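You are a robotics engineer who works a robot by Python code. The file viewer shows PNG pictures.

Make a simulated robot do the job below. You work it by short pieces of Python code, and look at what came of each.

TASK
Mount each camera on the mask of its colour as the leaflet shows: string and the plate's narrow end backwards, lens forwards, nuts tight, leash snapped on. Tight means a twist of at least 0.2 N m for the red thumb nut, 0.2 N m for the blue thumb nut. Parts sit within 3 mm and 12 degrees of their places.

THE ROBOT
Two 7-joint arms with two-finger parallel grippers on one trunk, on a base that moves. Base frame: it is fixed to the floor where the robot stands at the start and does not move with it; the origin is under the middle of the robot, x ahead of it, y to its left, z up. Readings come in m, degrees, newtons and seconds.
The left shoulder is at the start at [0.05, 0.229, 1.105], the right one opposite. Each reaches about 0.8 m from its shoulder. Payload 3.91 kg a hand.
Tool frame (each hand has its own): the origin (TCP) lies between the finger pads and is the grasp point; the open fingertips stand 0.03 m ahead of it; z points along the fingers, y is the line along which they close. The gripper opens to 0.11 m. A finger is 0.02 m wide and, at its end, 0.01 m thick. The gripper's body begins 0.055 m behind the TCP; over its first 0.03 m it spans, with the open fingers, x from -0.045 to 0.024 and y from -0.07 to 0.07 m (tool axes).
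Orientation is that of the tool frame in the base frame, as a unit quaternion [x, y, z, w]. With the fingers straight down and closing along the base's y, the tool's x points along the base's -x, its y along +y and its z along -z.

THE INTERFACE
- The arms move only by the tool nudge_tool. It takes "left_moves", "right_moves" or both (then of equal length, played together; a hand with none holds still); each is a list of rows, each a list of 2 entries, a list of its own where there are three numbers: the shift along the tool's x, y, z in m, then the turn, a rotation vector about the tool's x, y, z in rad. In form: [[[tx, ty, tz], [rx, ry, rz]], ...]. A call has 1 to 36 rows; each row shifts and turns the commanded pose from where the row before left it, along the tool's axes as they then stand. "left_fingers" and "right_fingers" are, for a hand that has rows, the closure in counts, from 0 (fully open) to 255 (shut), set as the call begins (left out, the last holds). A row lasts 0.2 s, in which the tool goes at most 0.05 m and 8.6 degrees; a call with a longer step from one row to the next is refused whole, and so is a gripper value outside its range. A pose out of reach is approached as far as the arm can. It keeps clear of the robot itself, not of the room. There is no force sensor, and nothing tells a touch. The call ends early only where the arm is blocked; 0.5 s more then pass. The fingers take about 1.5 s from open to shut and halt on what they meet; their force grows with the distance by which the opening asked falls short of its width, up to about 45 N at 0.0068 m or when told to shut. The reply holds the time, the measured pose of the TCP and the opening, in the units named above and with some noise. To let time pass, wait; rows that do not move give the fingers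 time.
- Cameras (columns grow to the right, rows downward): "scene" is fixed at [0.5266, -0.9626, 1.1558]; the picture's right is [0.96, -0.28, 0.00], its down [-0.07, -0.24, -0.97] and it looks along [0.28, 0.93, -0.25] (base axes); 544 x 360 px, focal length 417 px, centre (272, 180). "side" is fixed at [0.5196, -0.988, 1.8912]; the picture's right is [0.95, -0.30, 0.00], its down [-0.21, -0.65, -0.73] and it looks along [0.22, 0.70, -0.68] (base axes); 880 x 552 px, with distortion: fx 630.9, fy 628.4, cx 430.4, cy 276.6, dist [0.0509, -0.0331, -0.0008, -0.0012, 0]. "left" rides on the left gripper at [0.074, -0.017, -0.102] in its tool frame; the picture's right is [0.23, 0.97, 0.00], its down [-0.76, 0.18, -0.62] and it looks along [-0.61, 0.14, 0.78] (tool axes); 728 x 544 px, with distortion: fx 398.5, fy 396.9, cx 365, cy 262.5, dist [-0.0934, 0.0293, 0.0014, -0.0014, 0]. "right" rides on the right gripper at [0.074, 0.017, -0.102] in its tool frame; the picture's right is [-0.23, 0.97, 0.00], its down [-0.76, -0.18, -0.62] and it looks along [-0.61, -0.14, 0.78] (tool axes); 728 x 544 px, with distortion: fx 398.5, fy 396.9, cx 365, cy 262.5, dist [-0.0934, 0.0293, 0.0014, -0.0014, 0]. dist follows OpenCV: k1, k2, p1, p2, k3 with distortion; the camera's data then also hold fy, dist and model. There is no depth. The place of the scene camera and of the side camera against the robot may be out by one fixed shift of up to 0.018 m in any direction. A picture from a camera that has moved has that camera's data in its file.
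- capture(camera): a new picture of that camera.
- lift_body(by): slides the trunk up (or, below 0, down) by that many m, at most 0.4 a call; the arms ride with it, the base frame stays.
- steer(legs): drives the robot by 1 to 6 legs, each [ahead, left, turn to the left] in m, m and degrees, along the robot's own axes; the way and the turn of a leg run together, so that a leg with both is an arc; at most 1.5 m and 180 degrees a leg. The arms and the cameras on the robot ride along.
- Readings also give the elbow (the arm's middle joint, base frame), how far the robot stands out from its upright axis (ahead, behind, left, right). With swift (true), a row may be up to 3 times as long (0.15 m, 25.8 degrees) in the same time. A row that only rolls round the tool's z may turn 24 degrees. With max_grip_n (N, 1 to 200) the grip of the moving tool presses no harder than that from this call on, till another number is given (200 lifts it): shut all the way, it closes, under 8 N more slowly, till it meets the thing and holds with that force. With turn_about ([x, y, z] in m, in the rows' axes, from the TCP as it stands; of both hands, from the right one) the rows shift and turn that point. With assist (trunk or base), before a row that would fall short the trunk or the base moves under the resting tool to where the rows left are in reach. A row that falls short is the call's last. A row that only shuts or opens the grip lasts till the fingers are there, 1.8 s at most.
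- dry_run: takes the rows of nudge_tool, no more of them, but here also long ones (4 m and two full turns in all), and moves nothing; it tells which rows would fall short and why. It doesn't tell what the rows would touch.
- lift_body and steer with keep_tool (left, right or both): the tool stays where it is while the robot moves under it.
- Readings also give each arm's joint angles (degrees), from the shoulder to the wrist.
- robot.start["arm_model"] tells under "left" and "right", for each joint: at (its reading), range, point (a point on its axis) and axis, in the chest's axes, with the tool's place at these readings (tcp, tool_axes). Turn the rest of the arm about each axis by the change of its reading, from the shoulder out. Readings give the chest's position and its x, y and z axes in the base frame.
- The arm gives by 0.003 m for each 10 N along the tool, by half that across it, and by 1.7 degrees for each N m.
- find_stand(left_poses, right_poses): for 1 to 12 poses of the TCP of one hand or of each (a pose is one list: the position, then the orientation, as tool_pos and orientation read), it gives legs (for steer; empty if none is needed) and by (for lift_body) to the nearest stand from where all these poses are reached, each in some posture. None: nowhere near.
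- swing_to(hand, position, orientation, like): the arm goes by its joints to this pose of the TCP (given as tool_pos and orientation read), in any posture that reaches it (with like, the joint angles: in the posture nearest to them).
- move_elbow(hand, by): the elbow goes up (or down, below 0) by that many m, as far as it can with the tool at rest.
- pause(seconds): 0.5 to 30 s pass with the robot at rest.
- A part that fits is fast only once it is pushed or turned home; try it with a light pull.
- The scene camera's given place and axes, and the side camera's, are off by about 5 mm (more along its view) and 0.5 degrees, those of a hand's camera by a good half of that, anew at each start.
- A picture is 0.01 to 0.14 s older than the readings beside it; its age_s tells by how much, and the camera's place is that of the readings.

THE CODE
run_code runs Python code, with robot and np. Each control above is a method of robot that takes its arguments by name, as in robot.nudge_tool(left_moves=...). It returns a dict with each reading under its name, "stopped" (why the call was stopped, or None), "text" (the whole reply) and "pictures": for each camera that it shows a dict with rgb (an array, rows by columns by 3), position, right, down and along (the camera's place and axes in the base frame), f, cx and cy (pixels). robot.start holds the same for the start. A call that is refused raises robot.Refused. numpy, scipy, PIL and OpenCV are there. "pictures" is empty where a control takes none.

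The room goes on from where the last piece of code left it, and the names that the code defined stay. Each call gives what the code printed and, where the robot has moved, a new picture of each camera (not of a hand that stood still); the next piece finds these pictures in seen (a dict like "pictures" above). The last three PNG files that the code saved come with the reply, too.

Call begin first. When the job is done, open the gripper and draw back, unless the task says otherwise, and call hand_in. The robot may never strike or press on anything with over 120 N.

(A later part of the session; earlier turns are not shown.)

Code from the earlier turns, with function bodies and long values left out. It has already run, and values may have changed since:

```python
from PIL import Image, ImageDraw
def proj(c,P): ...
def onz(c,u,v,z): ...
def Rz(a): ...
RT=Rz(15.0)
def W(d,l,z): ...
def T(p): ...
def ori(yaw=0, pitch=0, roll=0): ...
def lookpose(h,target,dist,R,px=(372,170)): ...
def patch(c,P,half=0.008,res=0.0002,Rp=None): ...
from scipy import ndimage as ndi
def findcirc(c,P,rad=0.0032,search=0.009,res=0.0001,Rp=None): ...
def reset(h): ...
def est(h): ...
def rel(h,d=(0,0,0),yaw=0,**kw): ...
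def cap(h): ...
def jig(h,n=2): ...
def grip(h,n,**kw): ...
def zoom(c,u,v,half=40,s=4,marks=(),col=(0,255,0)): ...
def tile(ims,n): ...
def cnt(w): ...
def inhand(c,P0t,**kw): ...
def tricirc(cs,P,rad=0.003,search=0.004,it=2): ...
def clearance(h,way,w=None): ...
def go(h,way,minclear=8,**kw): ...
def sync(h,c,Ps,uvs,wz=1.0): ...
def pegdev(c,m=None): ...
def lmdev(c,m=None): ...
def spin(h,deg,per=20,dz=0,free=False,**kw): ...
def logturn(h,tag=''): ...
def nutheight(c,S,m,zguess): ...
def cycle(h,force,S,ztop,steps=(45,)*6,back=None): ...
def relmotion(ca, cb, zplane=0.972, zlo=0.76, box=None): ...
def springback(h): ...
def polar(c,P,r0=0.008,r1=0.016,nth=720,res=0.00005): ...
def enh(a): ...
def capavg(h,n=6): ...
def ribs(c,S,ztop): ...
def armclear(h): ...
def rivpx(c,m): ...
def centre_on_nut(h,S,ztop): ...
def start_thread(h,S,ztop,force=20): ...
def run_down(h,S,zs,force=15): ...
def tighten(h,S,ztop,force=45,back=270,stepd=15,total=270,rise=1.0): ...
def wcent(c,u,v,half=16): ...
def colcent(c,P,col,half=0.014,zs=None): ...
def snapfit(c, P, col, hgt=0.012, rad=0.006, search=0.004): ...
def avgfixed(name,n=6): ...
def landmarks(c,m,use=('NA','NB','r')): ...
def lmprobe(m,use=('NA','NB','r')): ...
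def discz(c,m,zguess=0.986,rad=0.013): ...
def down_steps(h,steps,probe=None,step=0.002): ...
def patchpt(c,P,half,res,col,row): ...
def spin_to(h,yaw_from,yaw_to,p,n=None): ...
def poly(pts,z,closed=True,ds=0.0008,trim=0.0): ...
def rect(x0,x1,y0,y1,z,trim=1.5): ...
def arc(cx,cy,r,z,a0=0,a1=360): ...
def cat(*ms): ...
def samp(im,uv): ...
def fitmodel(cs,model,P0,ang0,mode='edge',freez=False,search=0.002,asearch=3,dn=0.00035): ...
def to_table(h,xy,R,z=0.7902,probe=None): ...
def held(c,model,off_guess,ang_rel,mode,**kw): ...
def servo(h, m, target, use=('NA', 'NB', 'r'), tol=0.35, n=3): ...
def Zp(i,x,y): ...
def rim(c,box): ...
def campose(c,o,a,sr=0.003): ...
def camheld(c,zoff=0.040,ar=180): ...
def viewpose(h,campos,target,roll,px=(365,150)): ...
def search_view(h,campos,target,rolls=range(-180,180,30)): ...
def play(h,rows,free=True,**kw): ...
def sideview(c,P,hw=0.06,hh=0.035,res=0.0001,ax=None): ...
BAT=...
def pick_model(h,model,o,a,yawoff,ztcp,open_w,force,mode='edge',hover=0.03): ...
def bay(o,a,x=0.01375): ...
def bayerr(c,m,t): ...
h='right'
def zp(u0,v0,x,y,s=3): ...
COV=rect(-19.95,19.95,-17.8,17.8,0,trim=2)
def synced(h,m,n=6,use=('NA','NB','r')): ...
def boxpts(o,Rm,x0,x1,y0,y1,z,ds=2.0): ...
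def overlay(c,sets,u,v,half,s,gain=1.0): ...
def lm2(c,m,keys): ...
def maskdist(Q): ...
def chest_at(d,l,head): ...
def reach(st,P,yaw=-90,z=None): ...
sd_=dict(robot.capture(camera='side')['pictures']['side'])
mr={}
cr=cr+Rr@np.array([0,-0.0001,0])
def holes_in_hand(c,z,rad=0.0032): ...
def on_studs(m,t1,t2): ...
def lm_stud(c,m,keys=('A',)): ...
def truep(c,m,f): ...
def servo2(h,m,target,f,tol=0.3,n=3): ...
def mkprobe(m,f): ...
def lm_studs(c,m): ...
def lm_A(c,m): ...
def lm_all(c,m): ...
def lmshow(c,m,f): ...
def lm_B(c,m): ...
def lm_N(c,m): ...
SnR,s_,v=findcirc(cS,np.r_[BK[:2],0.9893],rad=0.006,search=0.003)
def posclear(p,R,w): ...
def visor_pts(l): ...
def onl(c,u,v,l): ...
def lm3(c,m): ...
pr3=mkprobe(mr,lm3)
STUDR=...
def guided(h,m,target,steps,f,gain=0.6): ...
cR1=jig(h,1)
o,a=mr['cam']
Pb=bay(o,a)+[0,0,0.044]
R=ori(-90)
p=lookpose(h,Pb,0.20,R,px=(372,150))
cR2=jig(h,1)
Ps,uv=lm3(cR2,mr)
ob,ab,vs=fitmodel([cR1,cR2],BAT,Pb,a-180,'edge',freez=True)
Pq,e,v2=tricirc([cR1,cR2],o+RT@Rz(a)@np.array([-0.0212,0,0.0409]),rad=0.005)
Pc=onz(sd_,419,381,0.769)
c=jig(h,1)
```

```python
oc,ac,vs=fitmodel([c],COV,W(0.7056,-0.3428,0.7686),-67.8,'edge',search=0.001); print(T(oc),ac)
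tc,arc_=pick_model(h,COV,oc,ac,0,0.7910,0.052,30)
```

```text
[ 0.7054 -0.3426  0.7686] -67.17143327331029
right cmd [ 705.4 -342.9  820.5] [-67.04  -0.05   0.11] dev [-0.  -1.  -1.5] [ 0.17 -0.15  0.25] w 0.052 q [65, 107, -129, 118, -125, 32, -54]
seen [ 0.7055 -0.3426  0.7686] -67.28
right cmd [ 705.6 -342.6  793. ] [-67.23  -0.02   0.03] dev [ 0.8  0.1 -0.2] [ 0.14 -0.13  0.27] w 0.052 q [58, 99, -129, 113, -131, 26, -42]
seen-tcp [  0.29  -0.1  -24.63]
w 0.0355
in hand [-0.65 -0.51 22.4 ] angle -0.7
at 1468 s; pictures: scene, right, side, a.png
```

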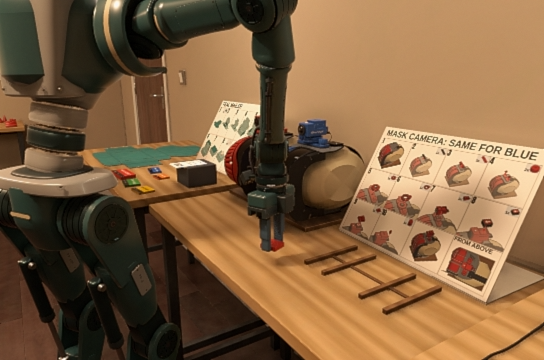

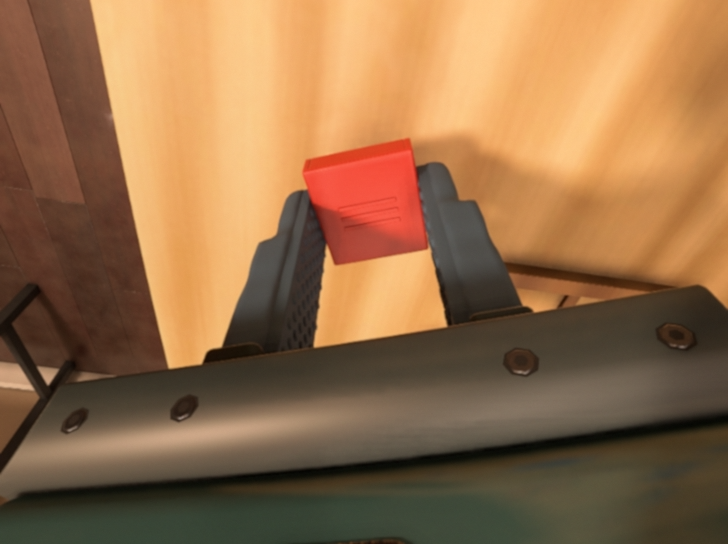

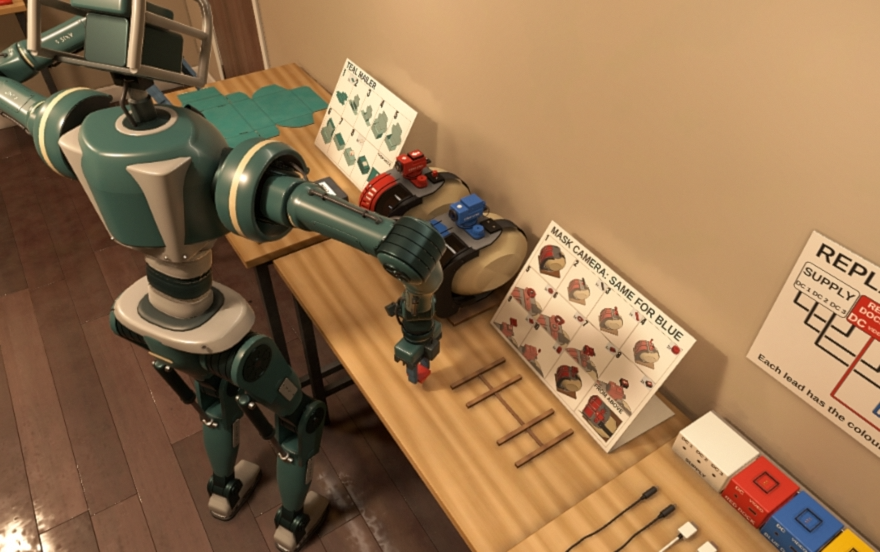

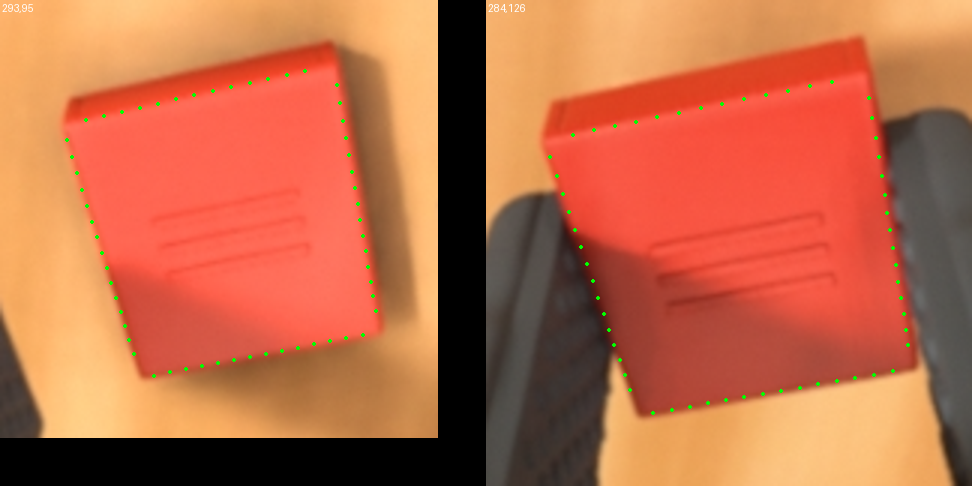

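```python
tc=np.array([-0.0006,-0.00032,0.0224]); o,a=mr['cam']; Rf=ori(a-180+0.15); p=o+RT@Rz(a)@np.array([0.0122,0.0003,0])-Rf@tc; print(1000*T(p-cr))
go(h,[(W(0.72,-0.34,0.93),ori(-90)),(W(0.75,-0.33,1.10),ori(-120)),(W(0.79,-0.05,1.15),ori(-150)),(W(0.93,0.08,1.14),ori(-170)),(np.r_[p[:2],1.12],Rf),(np.r_[p[:2],1.079],Rf)],step=0.028); c=jig(h,1); print(armclear(h))
t_,a_,vs=held(c,COV,tc,0,'edge',search=0.001); print(pr3(c))
c=guided(h,mr,p,[3,2.5,2,1.5,1.5],lm3,gain=0.5)
c=down_steps(h,[1.5,1.5,1.5],pr3)
```

```text
[11.4486  0.0385 26.3   ]
right cmd [ 979.1  110.6 1076.3] [-179.01   -0.02   -0.11] dev [ 0.1  0.  -0.1] [ 0.   -0.   -0.01] w 0.0357 q [86, 31, -80, 62, -97, 96, 62]
(array([ 0.825, -0.147,  1.239]), 146)
in hand [ 2.11  0.09 22.4 ] angle -1.69
([13.3, 0.1, 1078.8], 3, 0.2)
cmd z 1074.9 true z 1074.9 err [-0.29  0.22] 3 0.5
cmd z 1072.4 true z 1072.6 err [-0.51  0.27] 3 0.4
cmd z 1070.4 true z 1070.6 err [-0.47  0.25] 3 0.3
cmd z 1068.9 true z 1069.2 err [-0.33  0.69] 3 0.4
cmd z 1067.4 true z 1067.8 err [-0.36  0.63] 3 0.6
z 1065.9 dev [ 0.3 -0.8 -0.6] rot [ 0.   -0.01  0.02] w 0.0357 ([11.7, -0.6, 1066.4], 3, 0.5)
z 1064.4 dev [ 0.2 -2.2  0.2] rot [ 0.   -0.01  0.02] w 0.0357 ([11.6, -0.7, 1065.3], 3, 0.4)
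z 1062.9 dev [ 0.1 -1.1 -0.7] rot [ 0.   -0.01  0.02] w 0.0357 ([11.7, -0.4, 1064.0], 3, 0.5)
at 1481 s; pictures: scene, right, side
```

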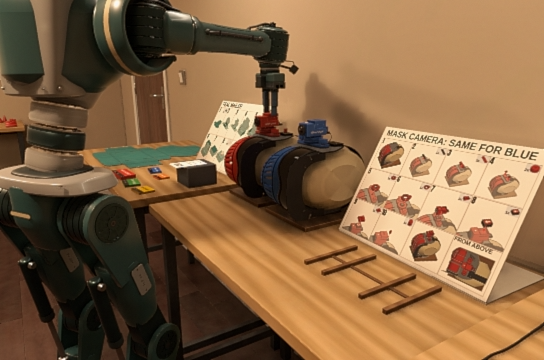

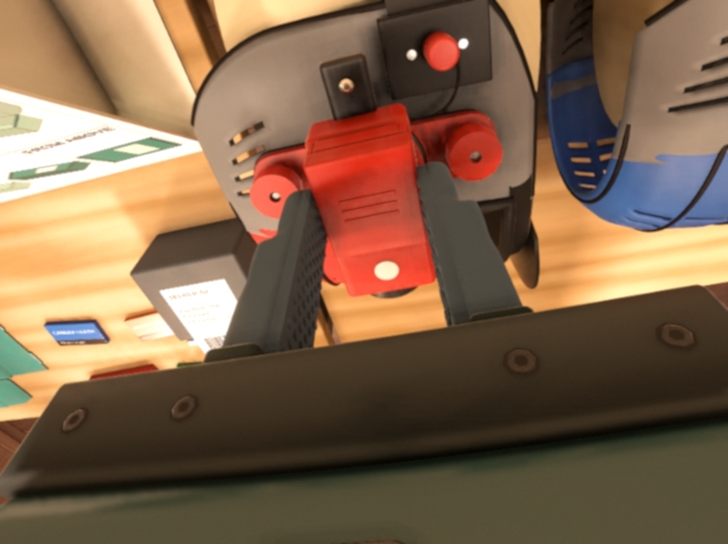

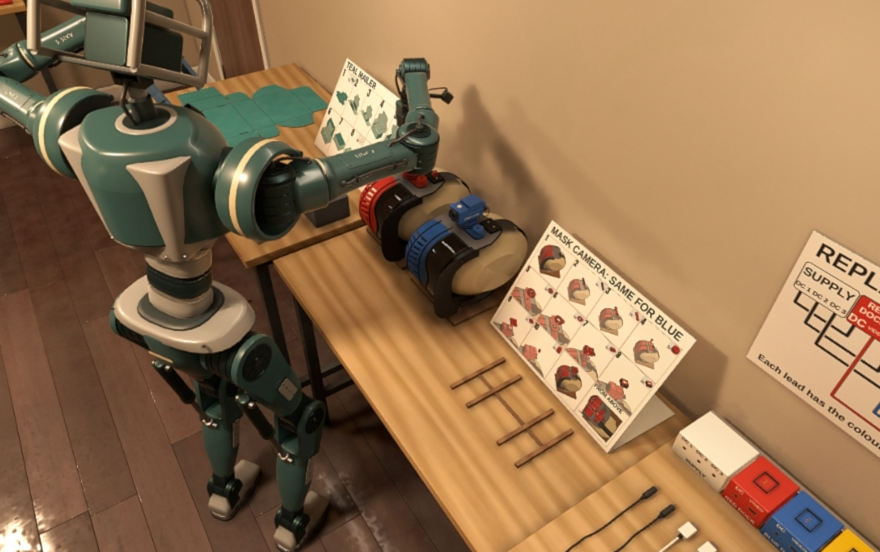

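```python
c=synced(h,mr,use=('NA','NB'))
S_=[(boxpts(c['tp'],c['tR'],-20.55,19.35,-18.1,17.5,22.4),'lime'),(boxpts(o,RT@Rz(a),13.2-19.75,13.2+19.75,-17.8,17.8,35),'cyan')]
tile([overlay(c,S_,368,195,85,5,1.0),overlay(c,[],368,195,85,5,1.0)],2).save('a.png'); tile(vs,1).save('b.png')
g=c['rgb'][110:280,283:453,1].astype(float); Image.fromarray(np.clip((g-20)*2.5,0,255).astype(np.uint8)).resize((850,850),Image.BICUBIC).save('c.png')
```

```text
at 1481 s; pictures: a.png, b.png, c.png
```

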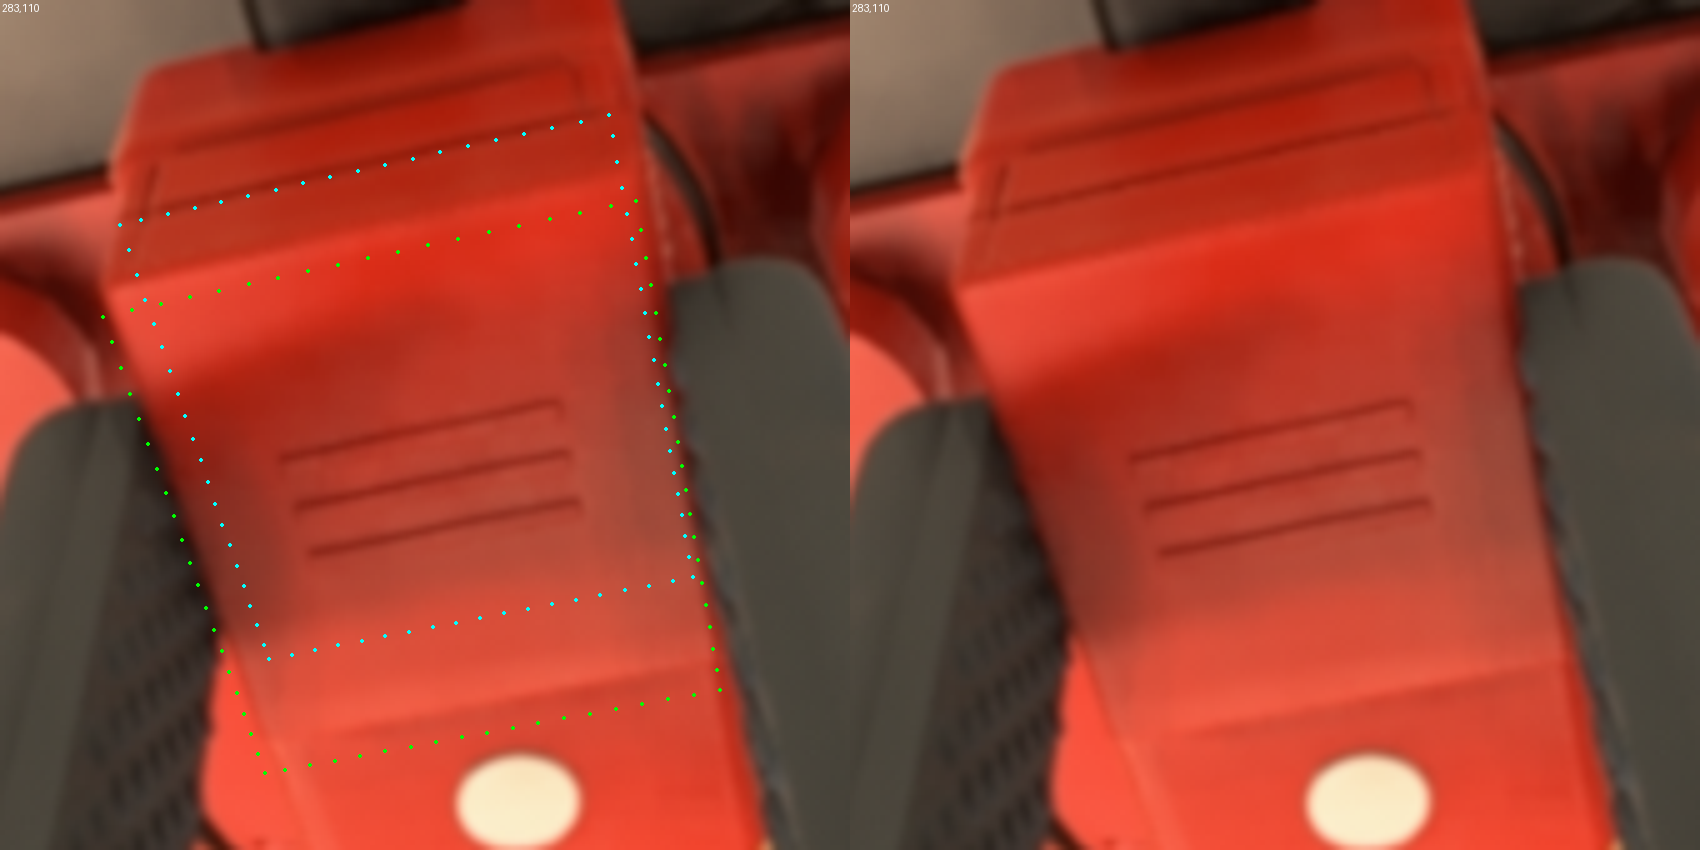

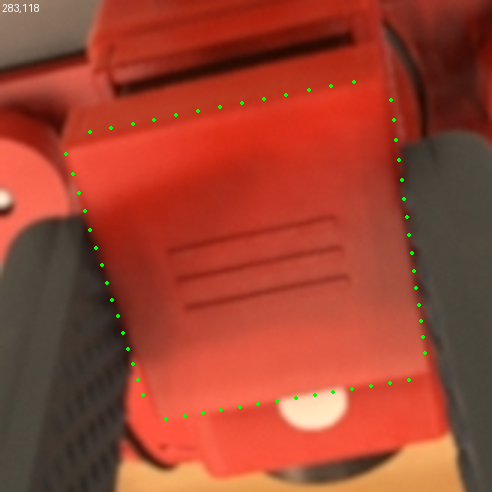

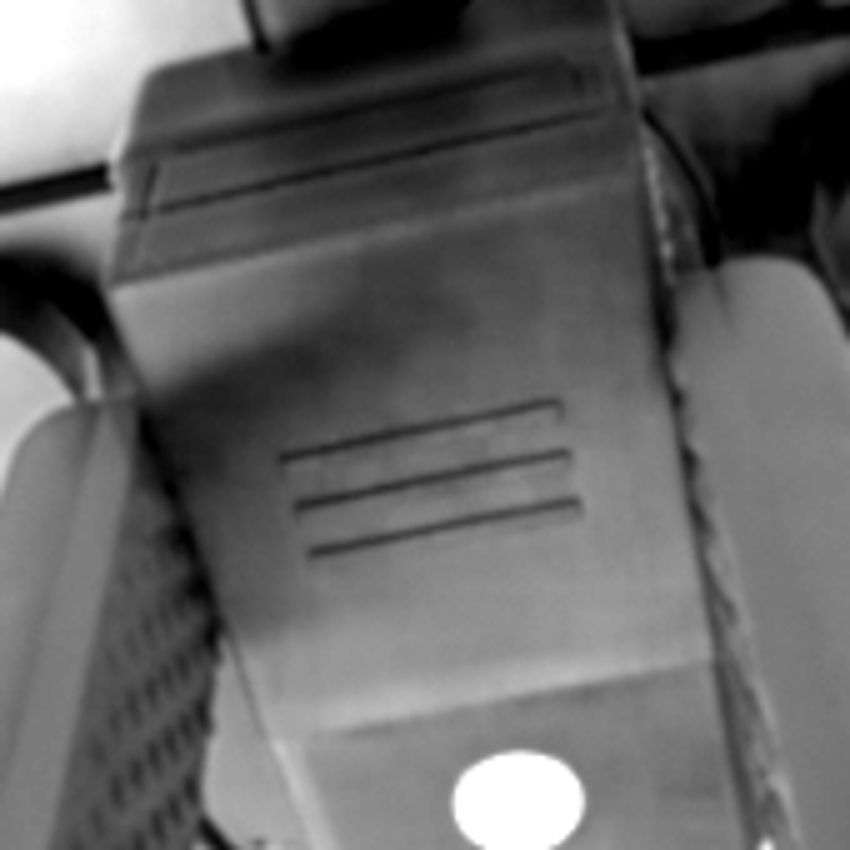

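```python
def ribrow(c):
    g=c['rgb'][190:225,362:378,1].astype(float).mean(1); d=ndi.gaussian_filter1d(g,3)-g; pk=[i for i in range(1,len(d)-1) if d[i]>d[i-1] and d[i]>=d[i+1] and d[i]>2]; return [190+i for i in pk]
pq=lambda c:(pr3(c),ribrow(c))
c=down_steps(h,[1,1,1,1,1,1,1],pq)
c_=synced(h,mr,use=('NA','NB')); g=c_['rgb'][110:280,283:453,1].astype(float); Image.fromarray(np.clip((g-20)*2.5,0,255).astype(np.uint8)).resize((850,850),Image.BICUBIC).save('a.png')
```

```text
z 1061.9 dev [ 0.1 -1.1 -0.4] rot [ 0.   -0.01  0.02] w 0.0357 (([11.8, -0.7, 1062.9], 3, 0.5), [195, 205, 215])
z 1060.9 dev [ 0.1 -1.2  0.5] rot [ 0.   -0.01  0.02] w 0.0357 (([11.8, -0.6, 1062.8], 3, 0.5), [195, 205, 215])
z 1059.9 dev [ 0.2 -0.9  1.5] rot [ 0.1  -0.13  0.02] w 0.0357 (([11.5, -0.2, 1063.0], 3, 0.4), [195, 205, 215])
z 1058.9 dev [ 0.2 -0.8  2.5] rot [ 0.1  -0.13  0.02] w 0.0357 (([11.6, -0.2, 1063.0], 3, 0.4), [195, 205, 215])
z 1057.9 dev [ 0.2 -0.8  3.5] rot [ 0.1  -0.13  0.02] w 0.0357 (([11.6, -0.2, 1063.1], 3, 0.4), [195, 205, 215])
z 1056.9 dev [ 0.2 -0.8  4.5] rot [ 0.1  -0.13  0.02] w 0.0357 (([11.5, -0.2, 1063.0], 3, 0.4), [195, 205, 215])
z 1055.9 dev [ 0.2 -0.9  5.5] rot [ 0.1  -0.13  0.02] w 0.0357 (([11.5, -0.2, 1063.0], 3, 0.3), [195, 205, 215])
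at 1484 s; pictures: scene, side, a.png
```

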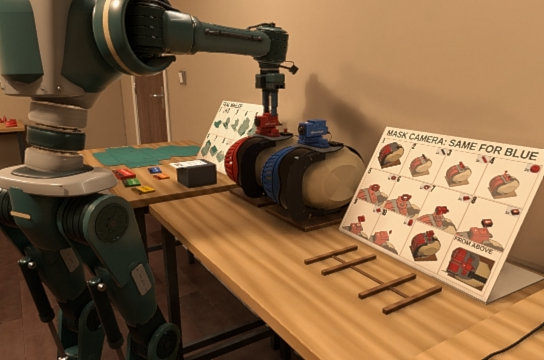

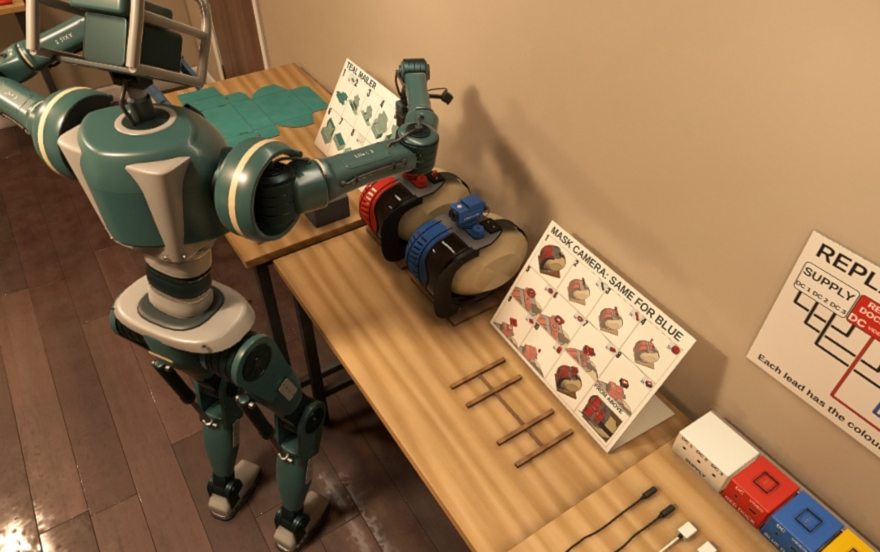

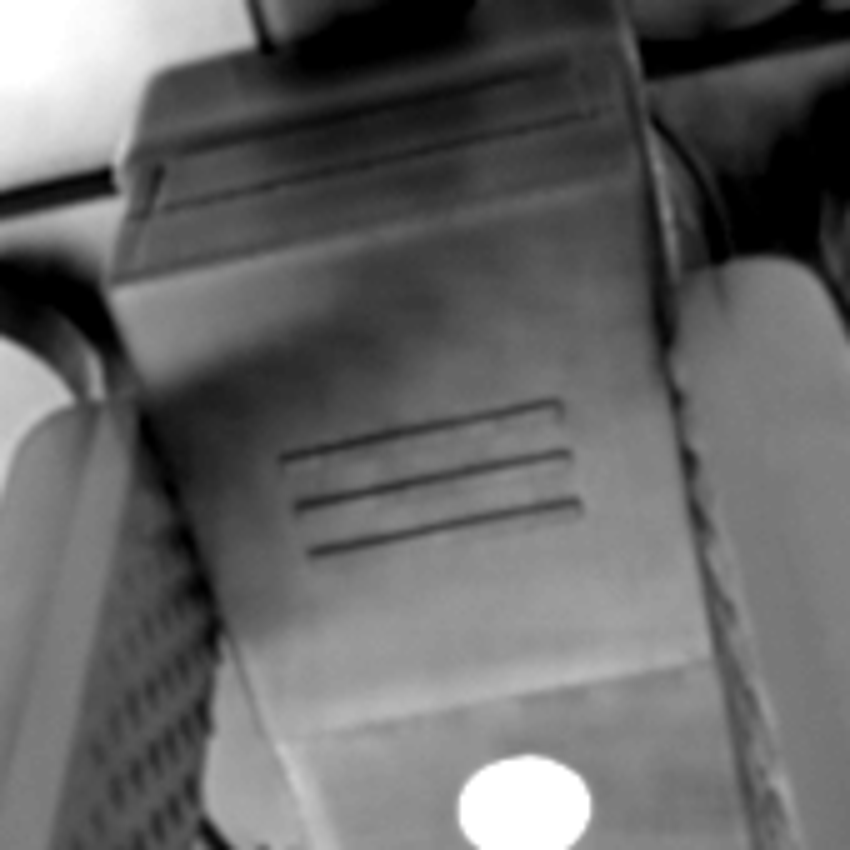

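```python
c=down_steps(h,[1,0.6],pq)
c=down_steps(h,[-3,-3,-1.5,-1,-0.7,-0.4],pq)
```

```text
z 1054.9 dev [ 0.2 -0.9  6.5] rot [ 0.1  -0.13  0.02] w 0.0357 (([11.5, -0.2, 1063.0], 3, 0.4), [195, 205, 215])
z 1054.3 dev [ 0.2 -0.9  7.1] rot [ 0.1  -0.13  0.02] w 0.0357 (([11.5, -0.2, 1062.9], 3, 0.3), [195, 205, 215])
z 1057.3 dev [ 0.2 -0.8  4.1] rot [ 0.1  -0.13  0.02] w 0.0357 (([11.5, -0.1, 1063.0], 3, 0.4), [195, 205, 215])
z 1060.3 dev [ 0.3 -0.5  1.3] rot [-0.01 -0.12  0.02] w 0.0357 (([11.7, -0.0, 1063.1], 3, 0.6), [195, 205, 215])
z 1061.8 dev [ 0.2 -0.6 -0.1] rot [ 0.   -0.01  0.02] w 0.0357 (([11.6, -0.0, 1062.9], 3, 0.5), [195, 205, 215])
z 1062.8 dev [ 0.2 -0.6 -1.1] rot [ 0.   -0.01  0.02] w 0.0357 (([11.6, -0.0, 1062.9], 3, 0.5), [195, 205, 215])
z 1063.5 dev [ 0.3 -0.6 -1.8] rot [ 0.   -0.01  0.02] w 0.0357 (([11.6, -0.1, 1062.9], 3, 0.5), [195, 205, 215])
z 1063.9 dev [ 0.3 -0.6 -2.2] rot [ 0.   -0.01  0.02] w 0.0357 (([11.6, -0.1, 1062.9], 3, 0.5), [195, 205, 215])
at 1489 s; pictures: scene, side
```

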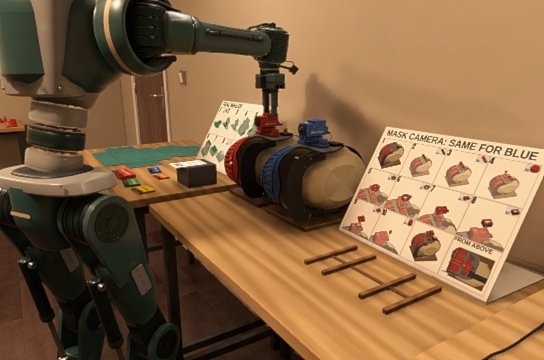

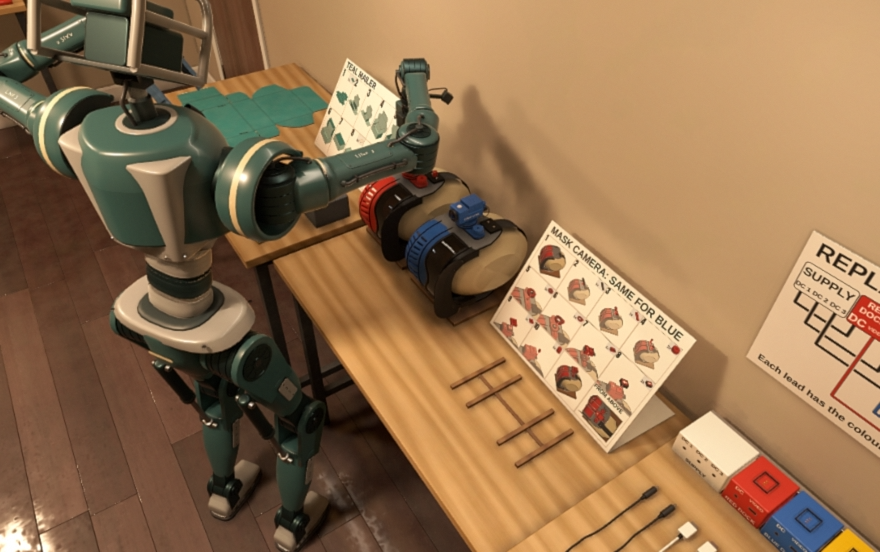

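```python
c=down_steps(h,[2.6],pq)
print(grip(h,cnt(0.046)))
rel(h,(0,0,12),step=0.004,quiet=True,free=False); reset(h); rel(h,(0,0,25),step=0.012,quiet=True); cR3=jig(h,1)
Ps,uv=lm3(cR3,mr); sync(h,cR3,Ps,uv); o1,a1,L,vs=campose(cR3,*mr['cam']); print(1000*T(o1-cr),a1,L)
go(h,(np.r_[(SnR+W(0,0.002,0))[:2],1.088],ori(-90)),step=0.015,fingers=cnt(0.024)); cR4=jig(h,1)
Ps,uv=lm2(cR4,mr,['r1','NB','NA']); print(len(Ps)); sync(h,cR4,Ps,uv)
Pt,e,vs=tricirc([cR3,cR4],SnR,rad=0.006,search=0.002); print(T(Pt),e)
STUDR2,e,v2=tricirc([cR3,cR4,cR1,cR2],STUDR,rad=0.0026,search=0.002); print(T(STUDR2),T(STUDR),e)
Pt[2]=0.9893
go(h,(np.r_[(Pt+W(0,0.002,0))[:2],1.035],ori(-90)),step=0.01,check=False); c=jig(h,1)
Pt3,s_,v3=findcirc(c,Pt,rad=0.0060,search=0.003); print(1000*T(Pt3-c['tp']))
tile(vs+v2+[Image.fromarray(v3)],7).save('a.png')
```

```text
z 1061.3 dev [ 0.3 -0.7  0.4] rot [ 0.   -0.01  0.02] w 0.0357 (([11.6, -0.1, 1063.0], 3, 0.6), [195, 205, 215])
0.0464
sync [-0.34  0.59  0.5 ] res px [-0.2 -0.1 -0.2  0.2  0.4 -0. ]
[-1.2258 -0.3843  3.9   ] 0.9771625223705485 69.9
right cmd [1012.5   74.4 1087.6] [-89.65  -0.02  -0.13] dev [ 0.5  0.9 -0.4] [0.   0.03 0.08] w 0.0242 q [89, 33, -81, 57, -95, 96, -35]
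2
sync [-0.34 -0.67  0.29] res px [ 0.2 -0.3 -0.2  0.4]
[1.012  0.0721 0.99  ] [0.4, 0.3]
[1.0128 0.111  1.0065] [1.0128 0.1111 1.0069] [0.1, 1.1, 0.0, 0.9]
right cmd [1011.8   74.3 1035. ] [-90.07   0.09   0.03] dev [-1.1  0.6 -0.3] [-0.26 -0.09 -0.22] w 0.0242 q [84, 34, -82, 58, -97, 91, -34]
[  0.8959  -1.6531 -45.9521]
at 1500 s; pictures: scene, right, side, a.png
```

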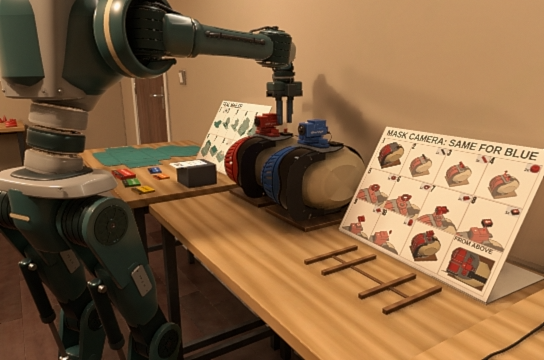

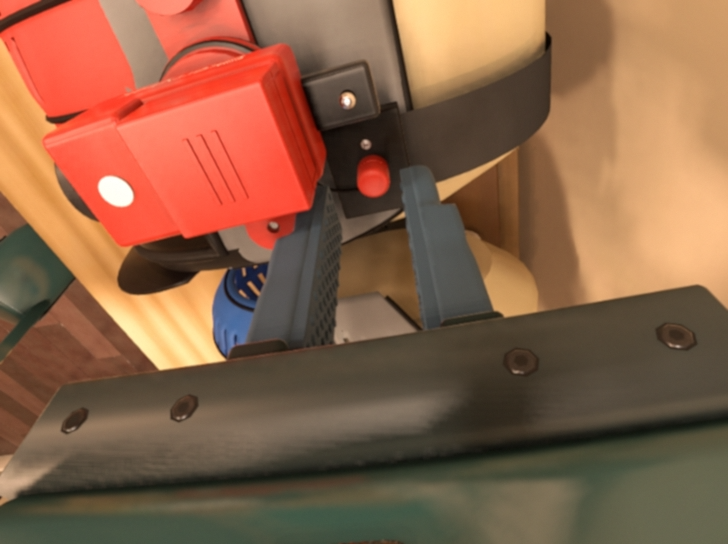

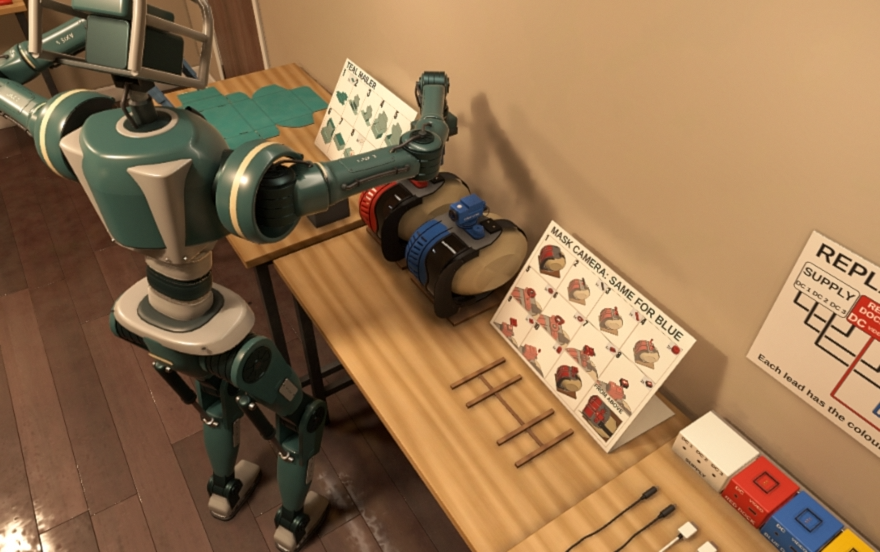

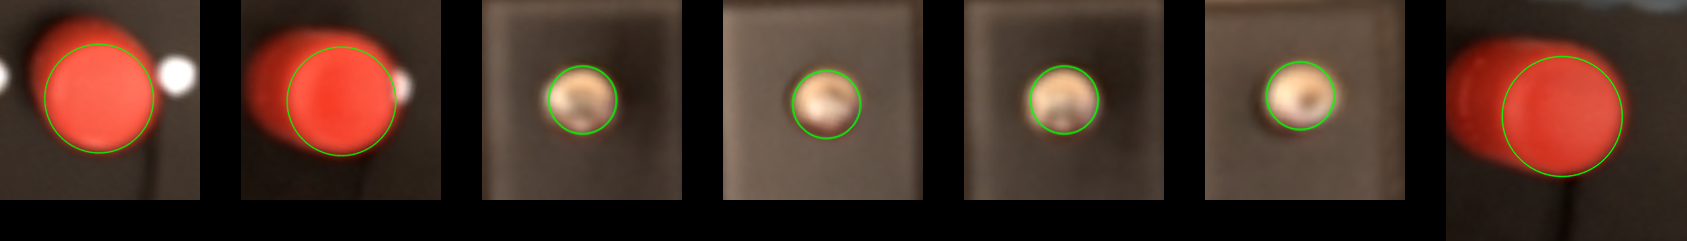

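```python
rel(h,(0.7,0.3,-12),step=0.006,quiet=True); c=cap(h)
rel(h,(0,0,1011.6-1000*est(h)[0][2]),step=0.004,free=False); c=cap(h)
print(1000*T(findcirc(c,Pt,rad=0.0060,search=0.003)[0]-c['tp']))
print(grip(h,255,max_grip_n=25))
rel(h,(0,0,6),step=0.003,quiet=True); rel(h,(4,0,10),step=0.006,quiet=True); rel(h,(14,0,14),step=0.008,quiet=True)
spin(h,89,15); c=jig(h,1)
ts,v=inhand(c,[-0.002,0,0.0223],rad=0.006,search=0.003); print(ts*1000)
R=ori(-179); STUDR=STUDR2; p=STUDR-R@ts; print('want',1000*T(p-cr))
go(h,[(W(1.028,0.087,1.054),R),(np.r_[p[:2],1.056],R)],step=0.006,check=False); c=jig(h,1)
def lm4(c,m): return lm2(c,m,['r1','r2','NB'])
pr4=mkprobe(mr,lm4); print(pr4(c))
tile([Image.fromarray(v),zoom(c,364,180,70,5,proj(c,STUDR))],2).save('a.png')
```

```text
right cmd [1012.1   74.4 1011.6] [-90.11   0.17   0.08] dev [-0.1  0.5 -0.2] [-0.01 -0.06  0.06] w 0.0242 q [82, 33, -83, 56, -98, 89, -35]
[  0.0504  -1.7812 -22.052 ]
0.0121
[-1.85 -0.4  22.3 ]
want [48.8112  0.2051 40.2607]
right cmd [1014.2  110.7 1055.9] [-178.97   -0.     -0.03] dev [-1.4  0.4 -0.2] [ 0.08 -0.01  0.07] w 0.012 q [86, 26, -80, 48, -98, 94, 52]
([50.2, 1.2, 1057.2], 3, 0.4)
at 1511 s; pictures: scene, right, side, a.png
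```

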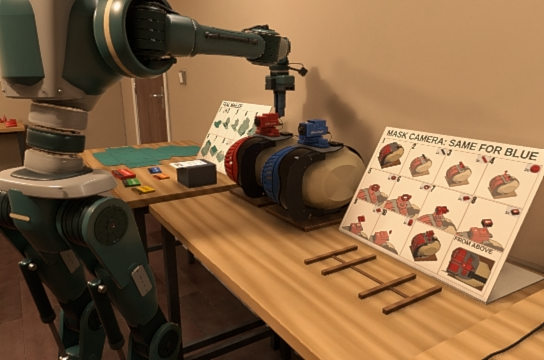

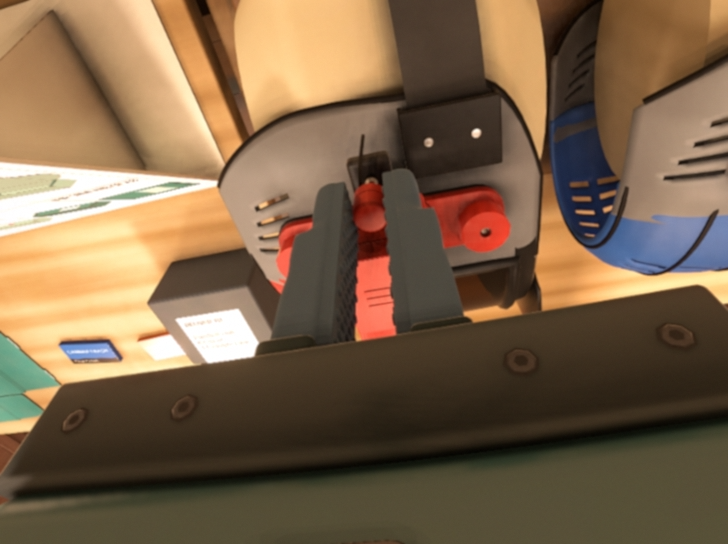

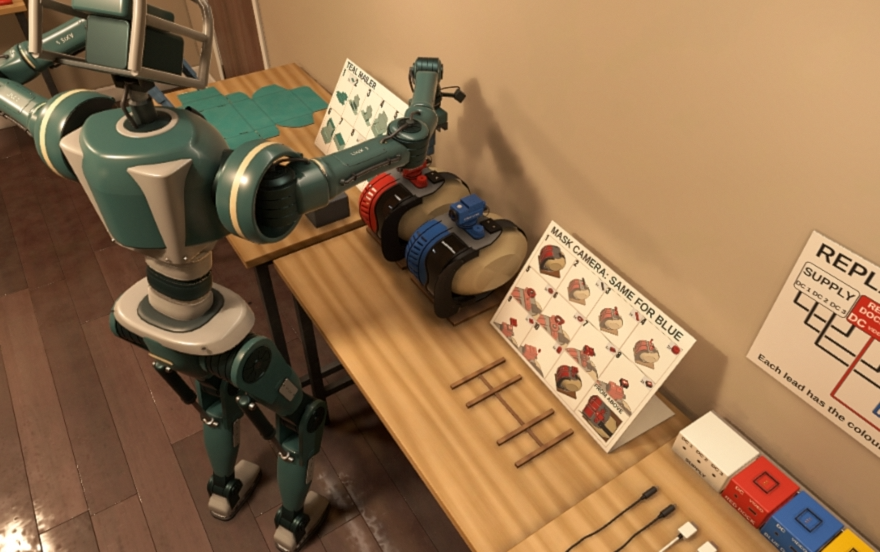

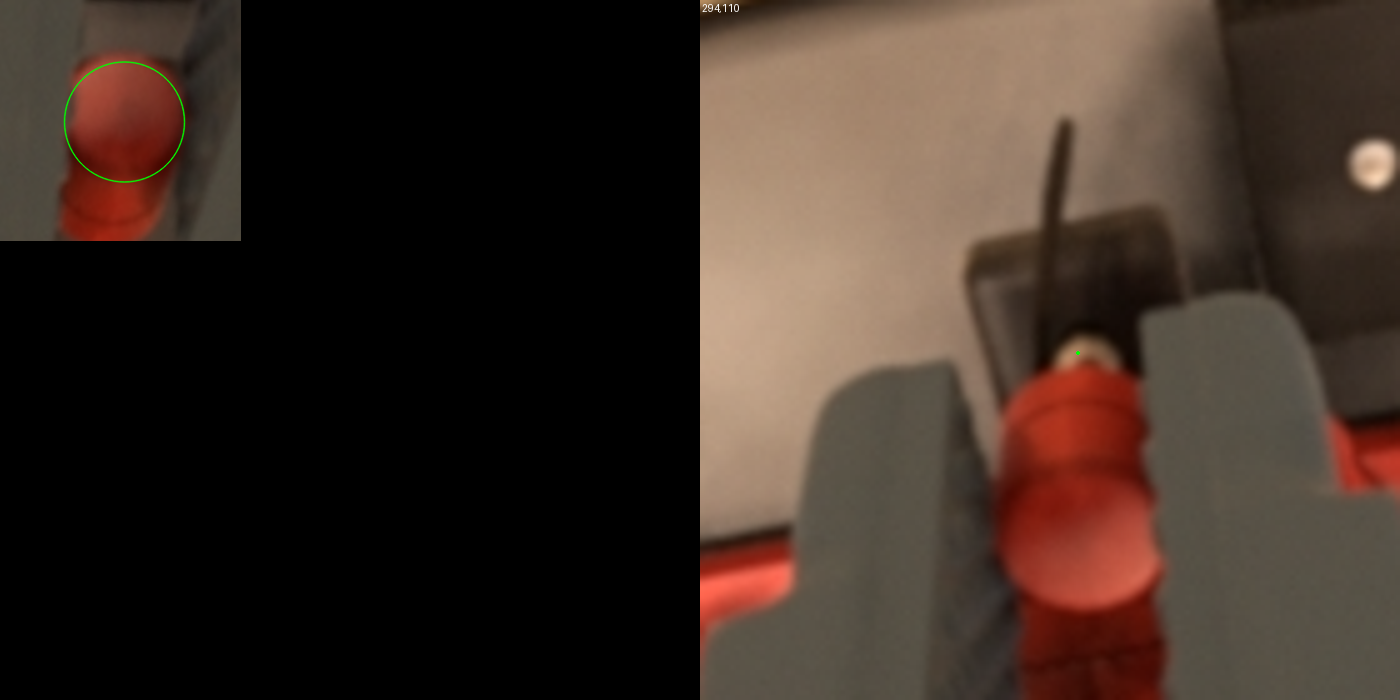

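```python
ts=np.array([-0.00225,-0.00025,0.0223]); p=STUDR-R@ts; print('want',1000*T(p-cr))
c=guided(h,mr,p,[3,2.5,2,1.5,1.2],lm4,gain=0.5)
c=down_steps(h,[1.5,1.5,1.5,1.2,1.2],pr4)
```

```text
want [49.2085  0.362  40.2607]
cmd z 1052.9 true z 1053.5 err [ 0.24 -0.14] 3 0.3
cmd z 1050.4 true z 1051.2 err [-0.31  0.09] 3 0.4
cmd z 1048.4 true z 1049.2 err [-0.34  0.25] 3 0.4
cmd z 1046.9 true z 1047.4 err [ 0.35 -0.47] 3 0.4
cmd z 1045.7 true z 1045.8 err [1.31 0.71] 3 0.2
z 1044.2 dev [-0.7  0.3  0. ] rot [0.1  0.05 0.06] w 0.012 ([48.4, 0.6, 1044.8], 3, 0.2)
z 1042.7 dev [ 0.4 -1.2 -0. ] rot [0.1  0.05 0.06] w 0.012 ([49.8, -0.2, 1044.4], 3, 0.4)
z 1041.2 dev [ 0.5 -0.5  1.3] rot [0.1  0.05 0.06] w 0.012 ([49.8, 0.1, 1043.6], 3, 0.3)
z 1040.0 dev [ 0.8  0.5 -0.5] rot [0.1  0.05 0.06] w 0.012 ([49.4, 0.3, 1040.3], 3, 0.3)
z 1038.8 dev [-0.2  0.2 -0.4] rot [0.1  0.05 0.06] w 0.012 ([49.7, 0.4, 1040.2], 3, 0.3)
at 1518 s; pictures: scene, right, side
```

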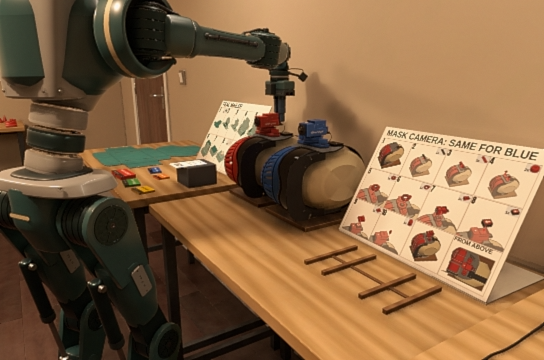

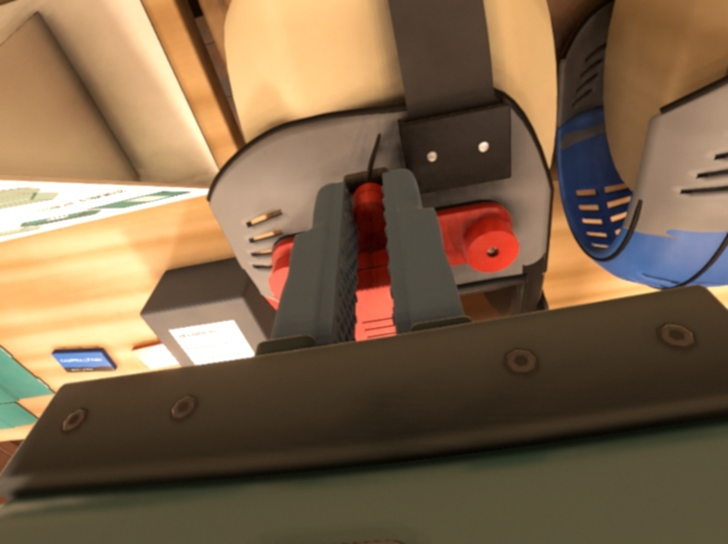

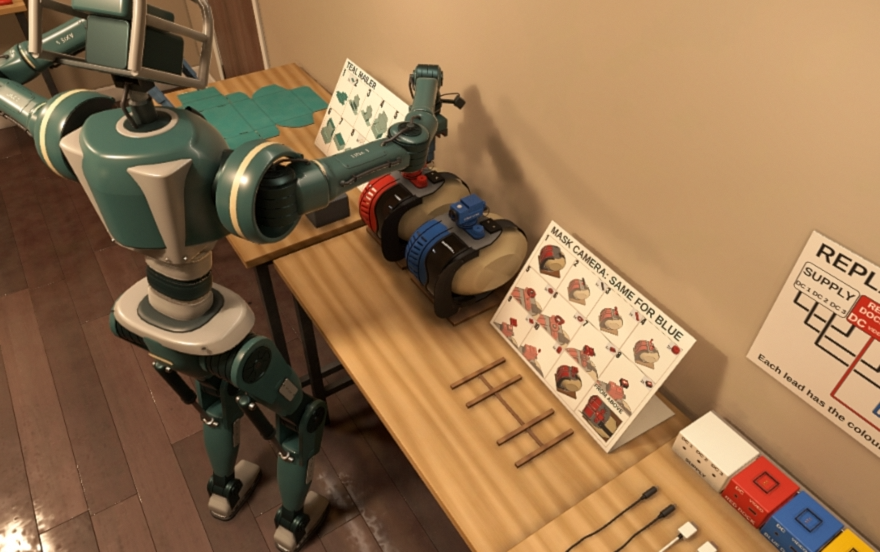

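```python
c=down_steps(h,[1.2,1.2,1,1,0.8],pr4)
c=down_steps(h,[-3,-2.5,-1,-0.8,-0.6],pr4)
```

```text
z 1037.6 dev [0.3 0.5 0.7] rot [0.1  0.05 0.06] w 0.012 ([49.5, 0.5, 1039.2], 3, 0.2)
z 1036.4 dev [-0.   0.9  2. ] rot [ 0.1   0.05 -0.05] w 0.012 ([48.9, 0.8, 1038.5], 3, 0.2)
z 1035.4 dev [ 0.2 -0.2  3.3] rot [0.44 0.01 0.06] w 0.012 ([49.0, 0.6, 1038.7], 3, 0.2)
z 1034.4 dev [ 0.3 -0.1  4.2] rot [0.34 0.13 0.06] w 0.012 ([49.1, 0.7, 1038.7], 3, 0.3)
z 1033.6 dev [ 0.3 -0.1  5. ] rot [0.34 0.13 0.06] w 0.012 ([49.0, 0.7, 1038.6], 3, 0.3)
z 1036.6 dev [0.2 1.1 1.9] rot [ 0.13  0.28 -0.05] w 0.012 ([49.1, 0.7, 1038.8], 3, 0.4)
z 1039.1 dev [ 0.2  0.9 -0.3] rot [ 0.13  0.28 -0.05] w 0.012 ([49.1, 0.7, 1039.2], 3, 0.3)
z 1040.1 dev [ 0.1  0.9 -1.2] rot [ 0.13  0.28 -0.05] w 0.012 ([49.1, 0.6, 1039.3], 3, 0.5)
z 1040.9 dev [-0.5  0.6 -1.8] rot [0.33 0.02 0.06] w 0.012 ([49.0, 0.5, 1039.3], 3, 0.3)
z 1041.5 dev [-0.5  0.6 -2.4] rot [0.33 0.02 0.06] w 0.012 ([48.9, 0.4, 1039.1], 3, 0.3)
at 1523 s; pictures: scene, side
```

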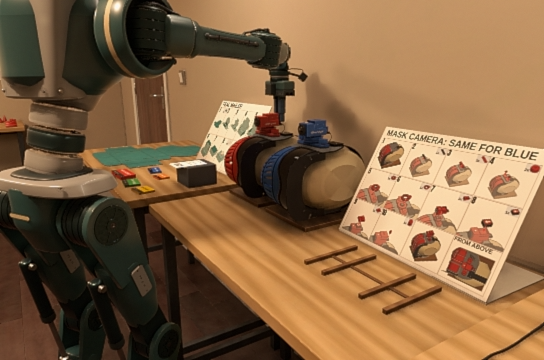

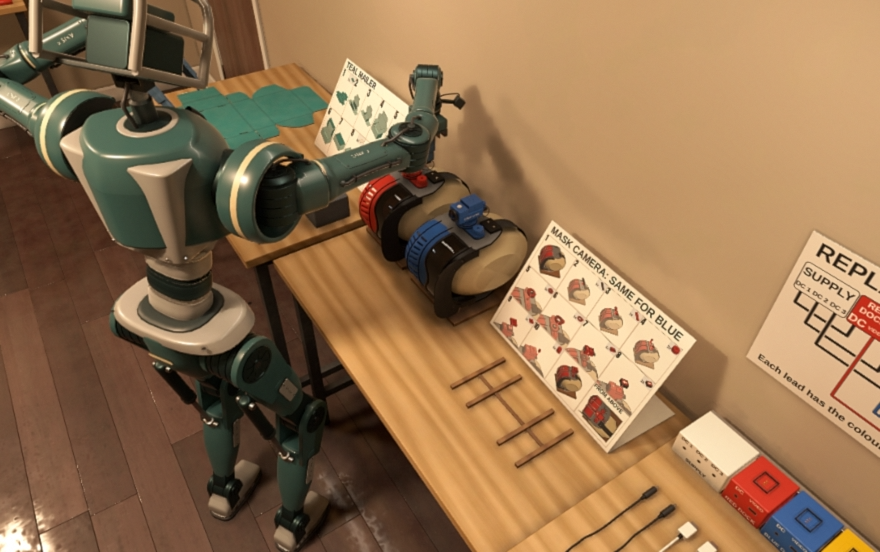

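```python
t_,v=inhand(c,ts,rad=0.006,search=0.003); print(1000*t_)
c=down_steps(h,[1.5,1.5],pr4)
print(grip(h,cnt(0.024)))
rel(h,(1,0,14),step=0.004,quiet=True,free=False); reset(h); rel(h,(3,0,47),step=0.012,quiet=True); cG1=jig(h,1)
Ps,uv=landmarks(cG1,mr); sync(h,cG1,Ps,uv)
R=ori(-90,0,0); p=lookpose(h,STUDR,0.21,R,px=(420,200)); o,a=mr['cam']
go(h,(p,R),step=0.015,fingers=0); cG2=jig(h,1); Ps,uv=lm2(cG2,mr,['NA','NB','r2']); print(len(Ps)); sync(h,cG2,Ps,uv)
Pq,e,vs=tricirc([cG1,cG2],STUDR+[0,0,0.011],rad=0.006,search=0.003); print('snap top',1000*T(Pq-o),e)
Pq,e,v2=tricirc([cG2,cR3],o+RT@Rz(a)@np.array([-0.0212,0,0.0409]),rad=0.005); print('button',1000*T(Pq-o),e)
tile([zoom(cG1,364,150,110,3),zoom(cG2,370,190,110,3)],2).save('a.png'); tile(vs,2).save('b.png')
```

```text
[-4.65 -1.4  22.3 ]
z 1040.0 dev [-0.5  0.3 -1.2] rot [0.11 0.16 0.06] w 0.012 ([49.0, 0.5, 1039.1], 3, 0.4)
z 1038.5 dev [-0.3  0.3  0.1] rot [0.24 0.26 0.17] w 0.012 ([49.1, 0.5, 1039.0], 3, 0.4)
0.024
sync [0.45 0.12 0.31] res px [-0.2 -0.2 -0.  -0.2  0.2  0.5]
right cmd [ 989.2  145.2 1086.7] [-89.91   0.22   0.17] dev [-0.6 -0.1  0.3] [-0.05 -0.04  0.02] w 0.1094 q [89, 22, -82, 50, -96, 96, -31]
2
sync [-0.61  0.81  0.05] res px [-0.   0.1  0.  -0.1]
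snap top [47.8566  0.9048 24.7656] [0.4, 0.4]
button [-21.7244  -0.4788  40.1284] [0.2, 0.2]
at 1533 s; pictures: scene, right, side, a.png, b.png
```

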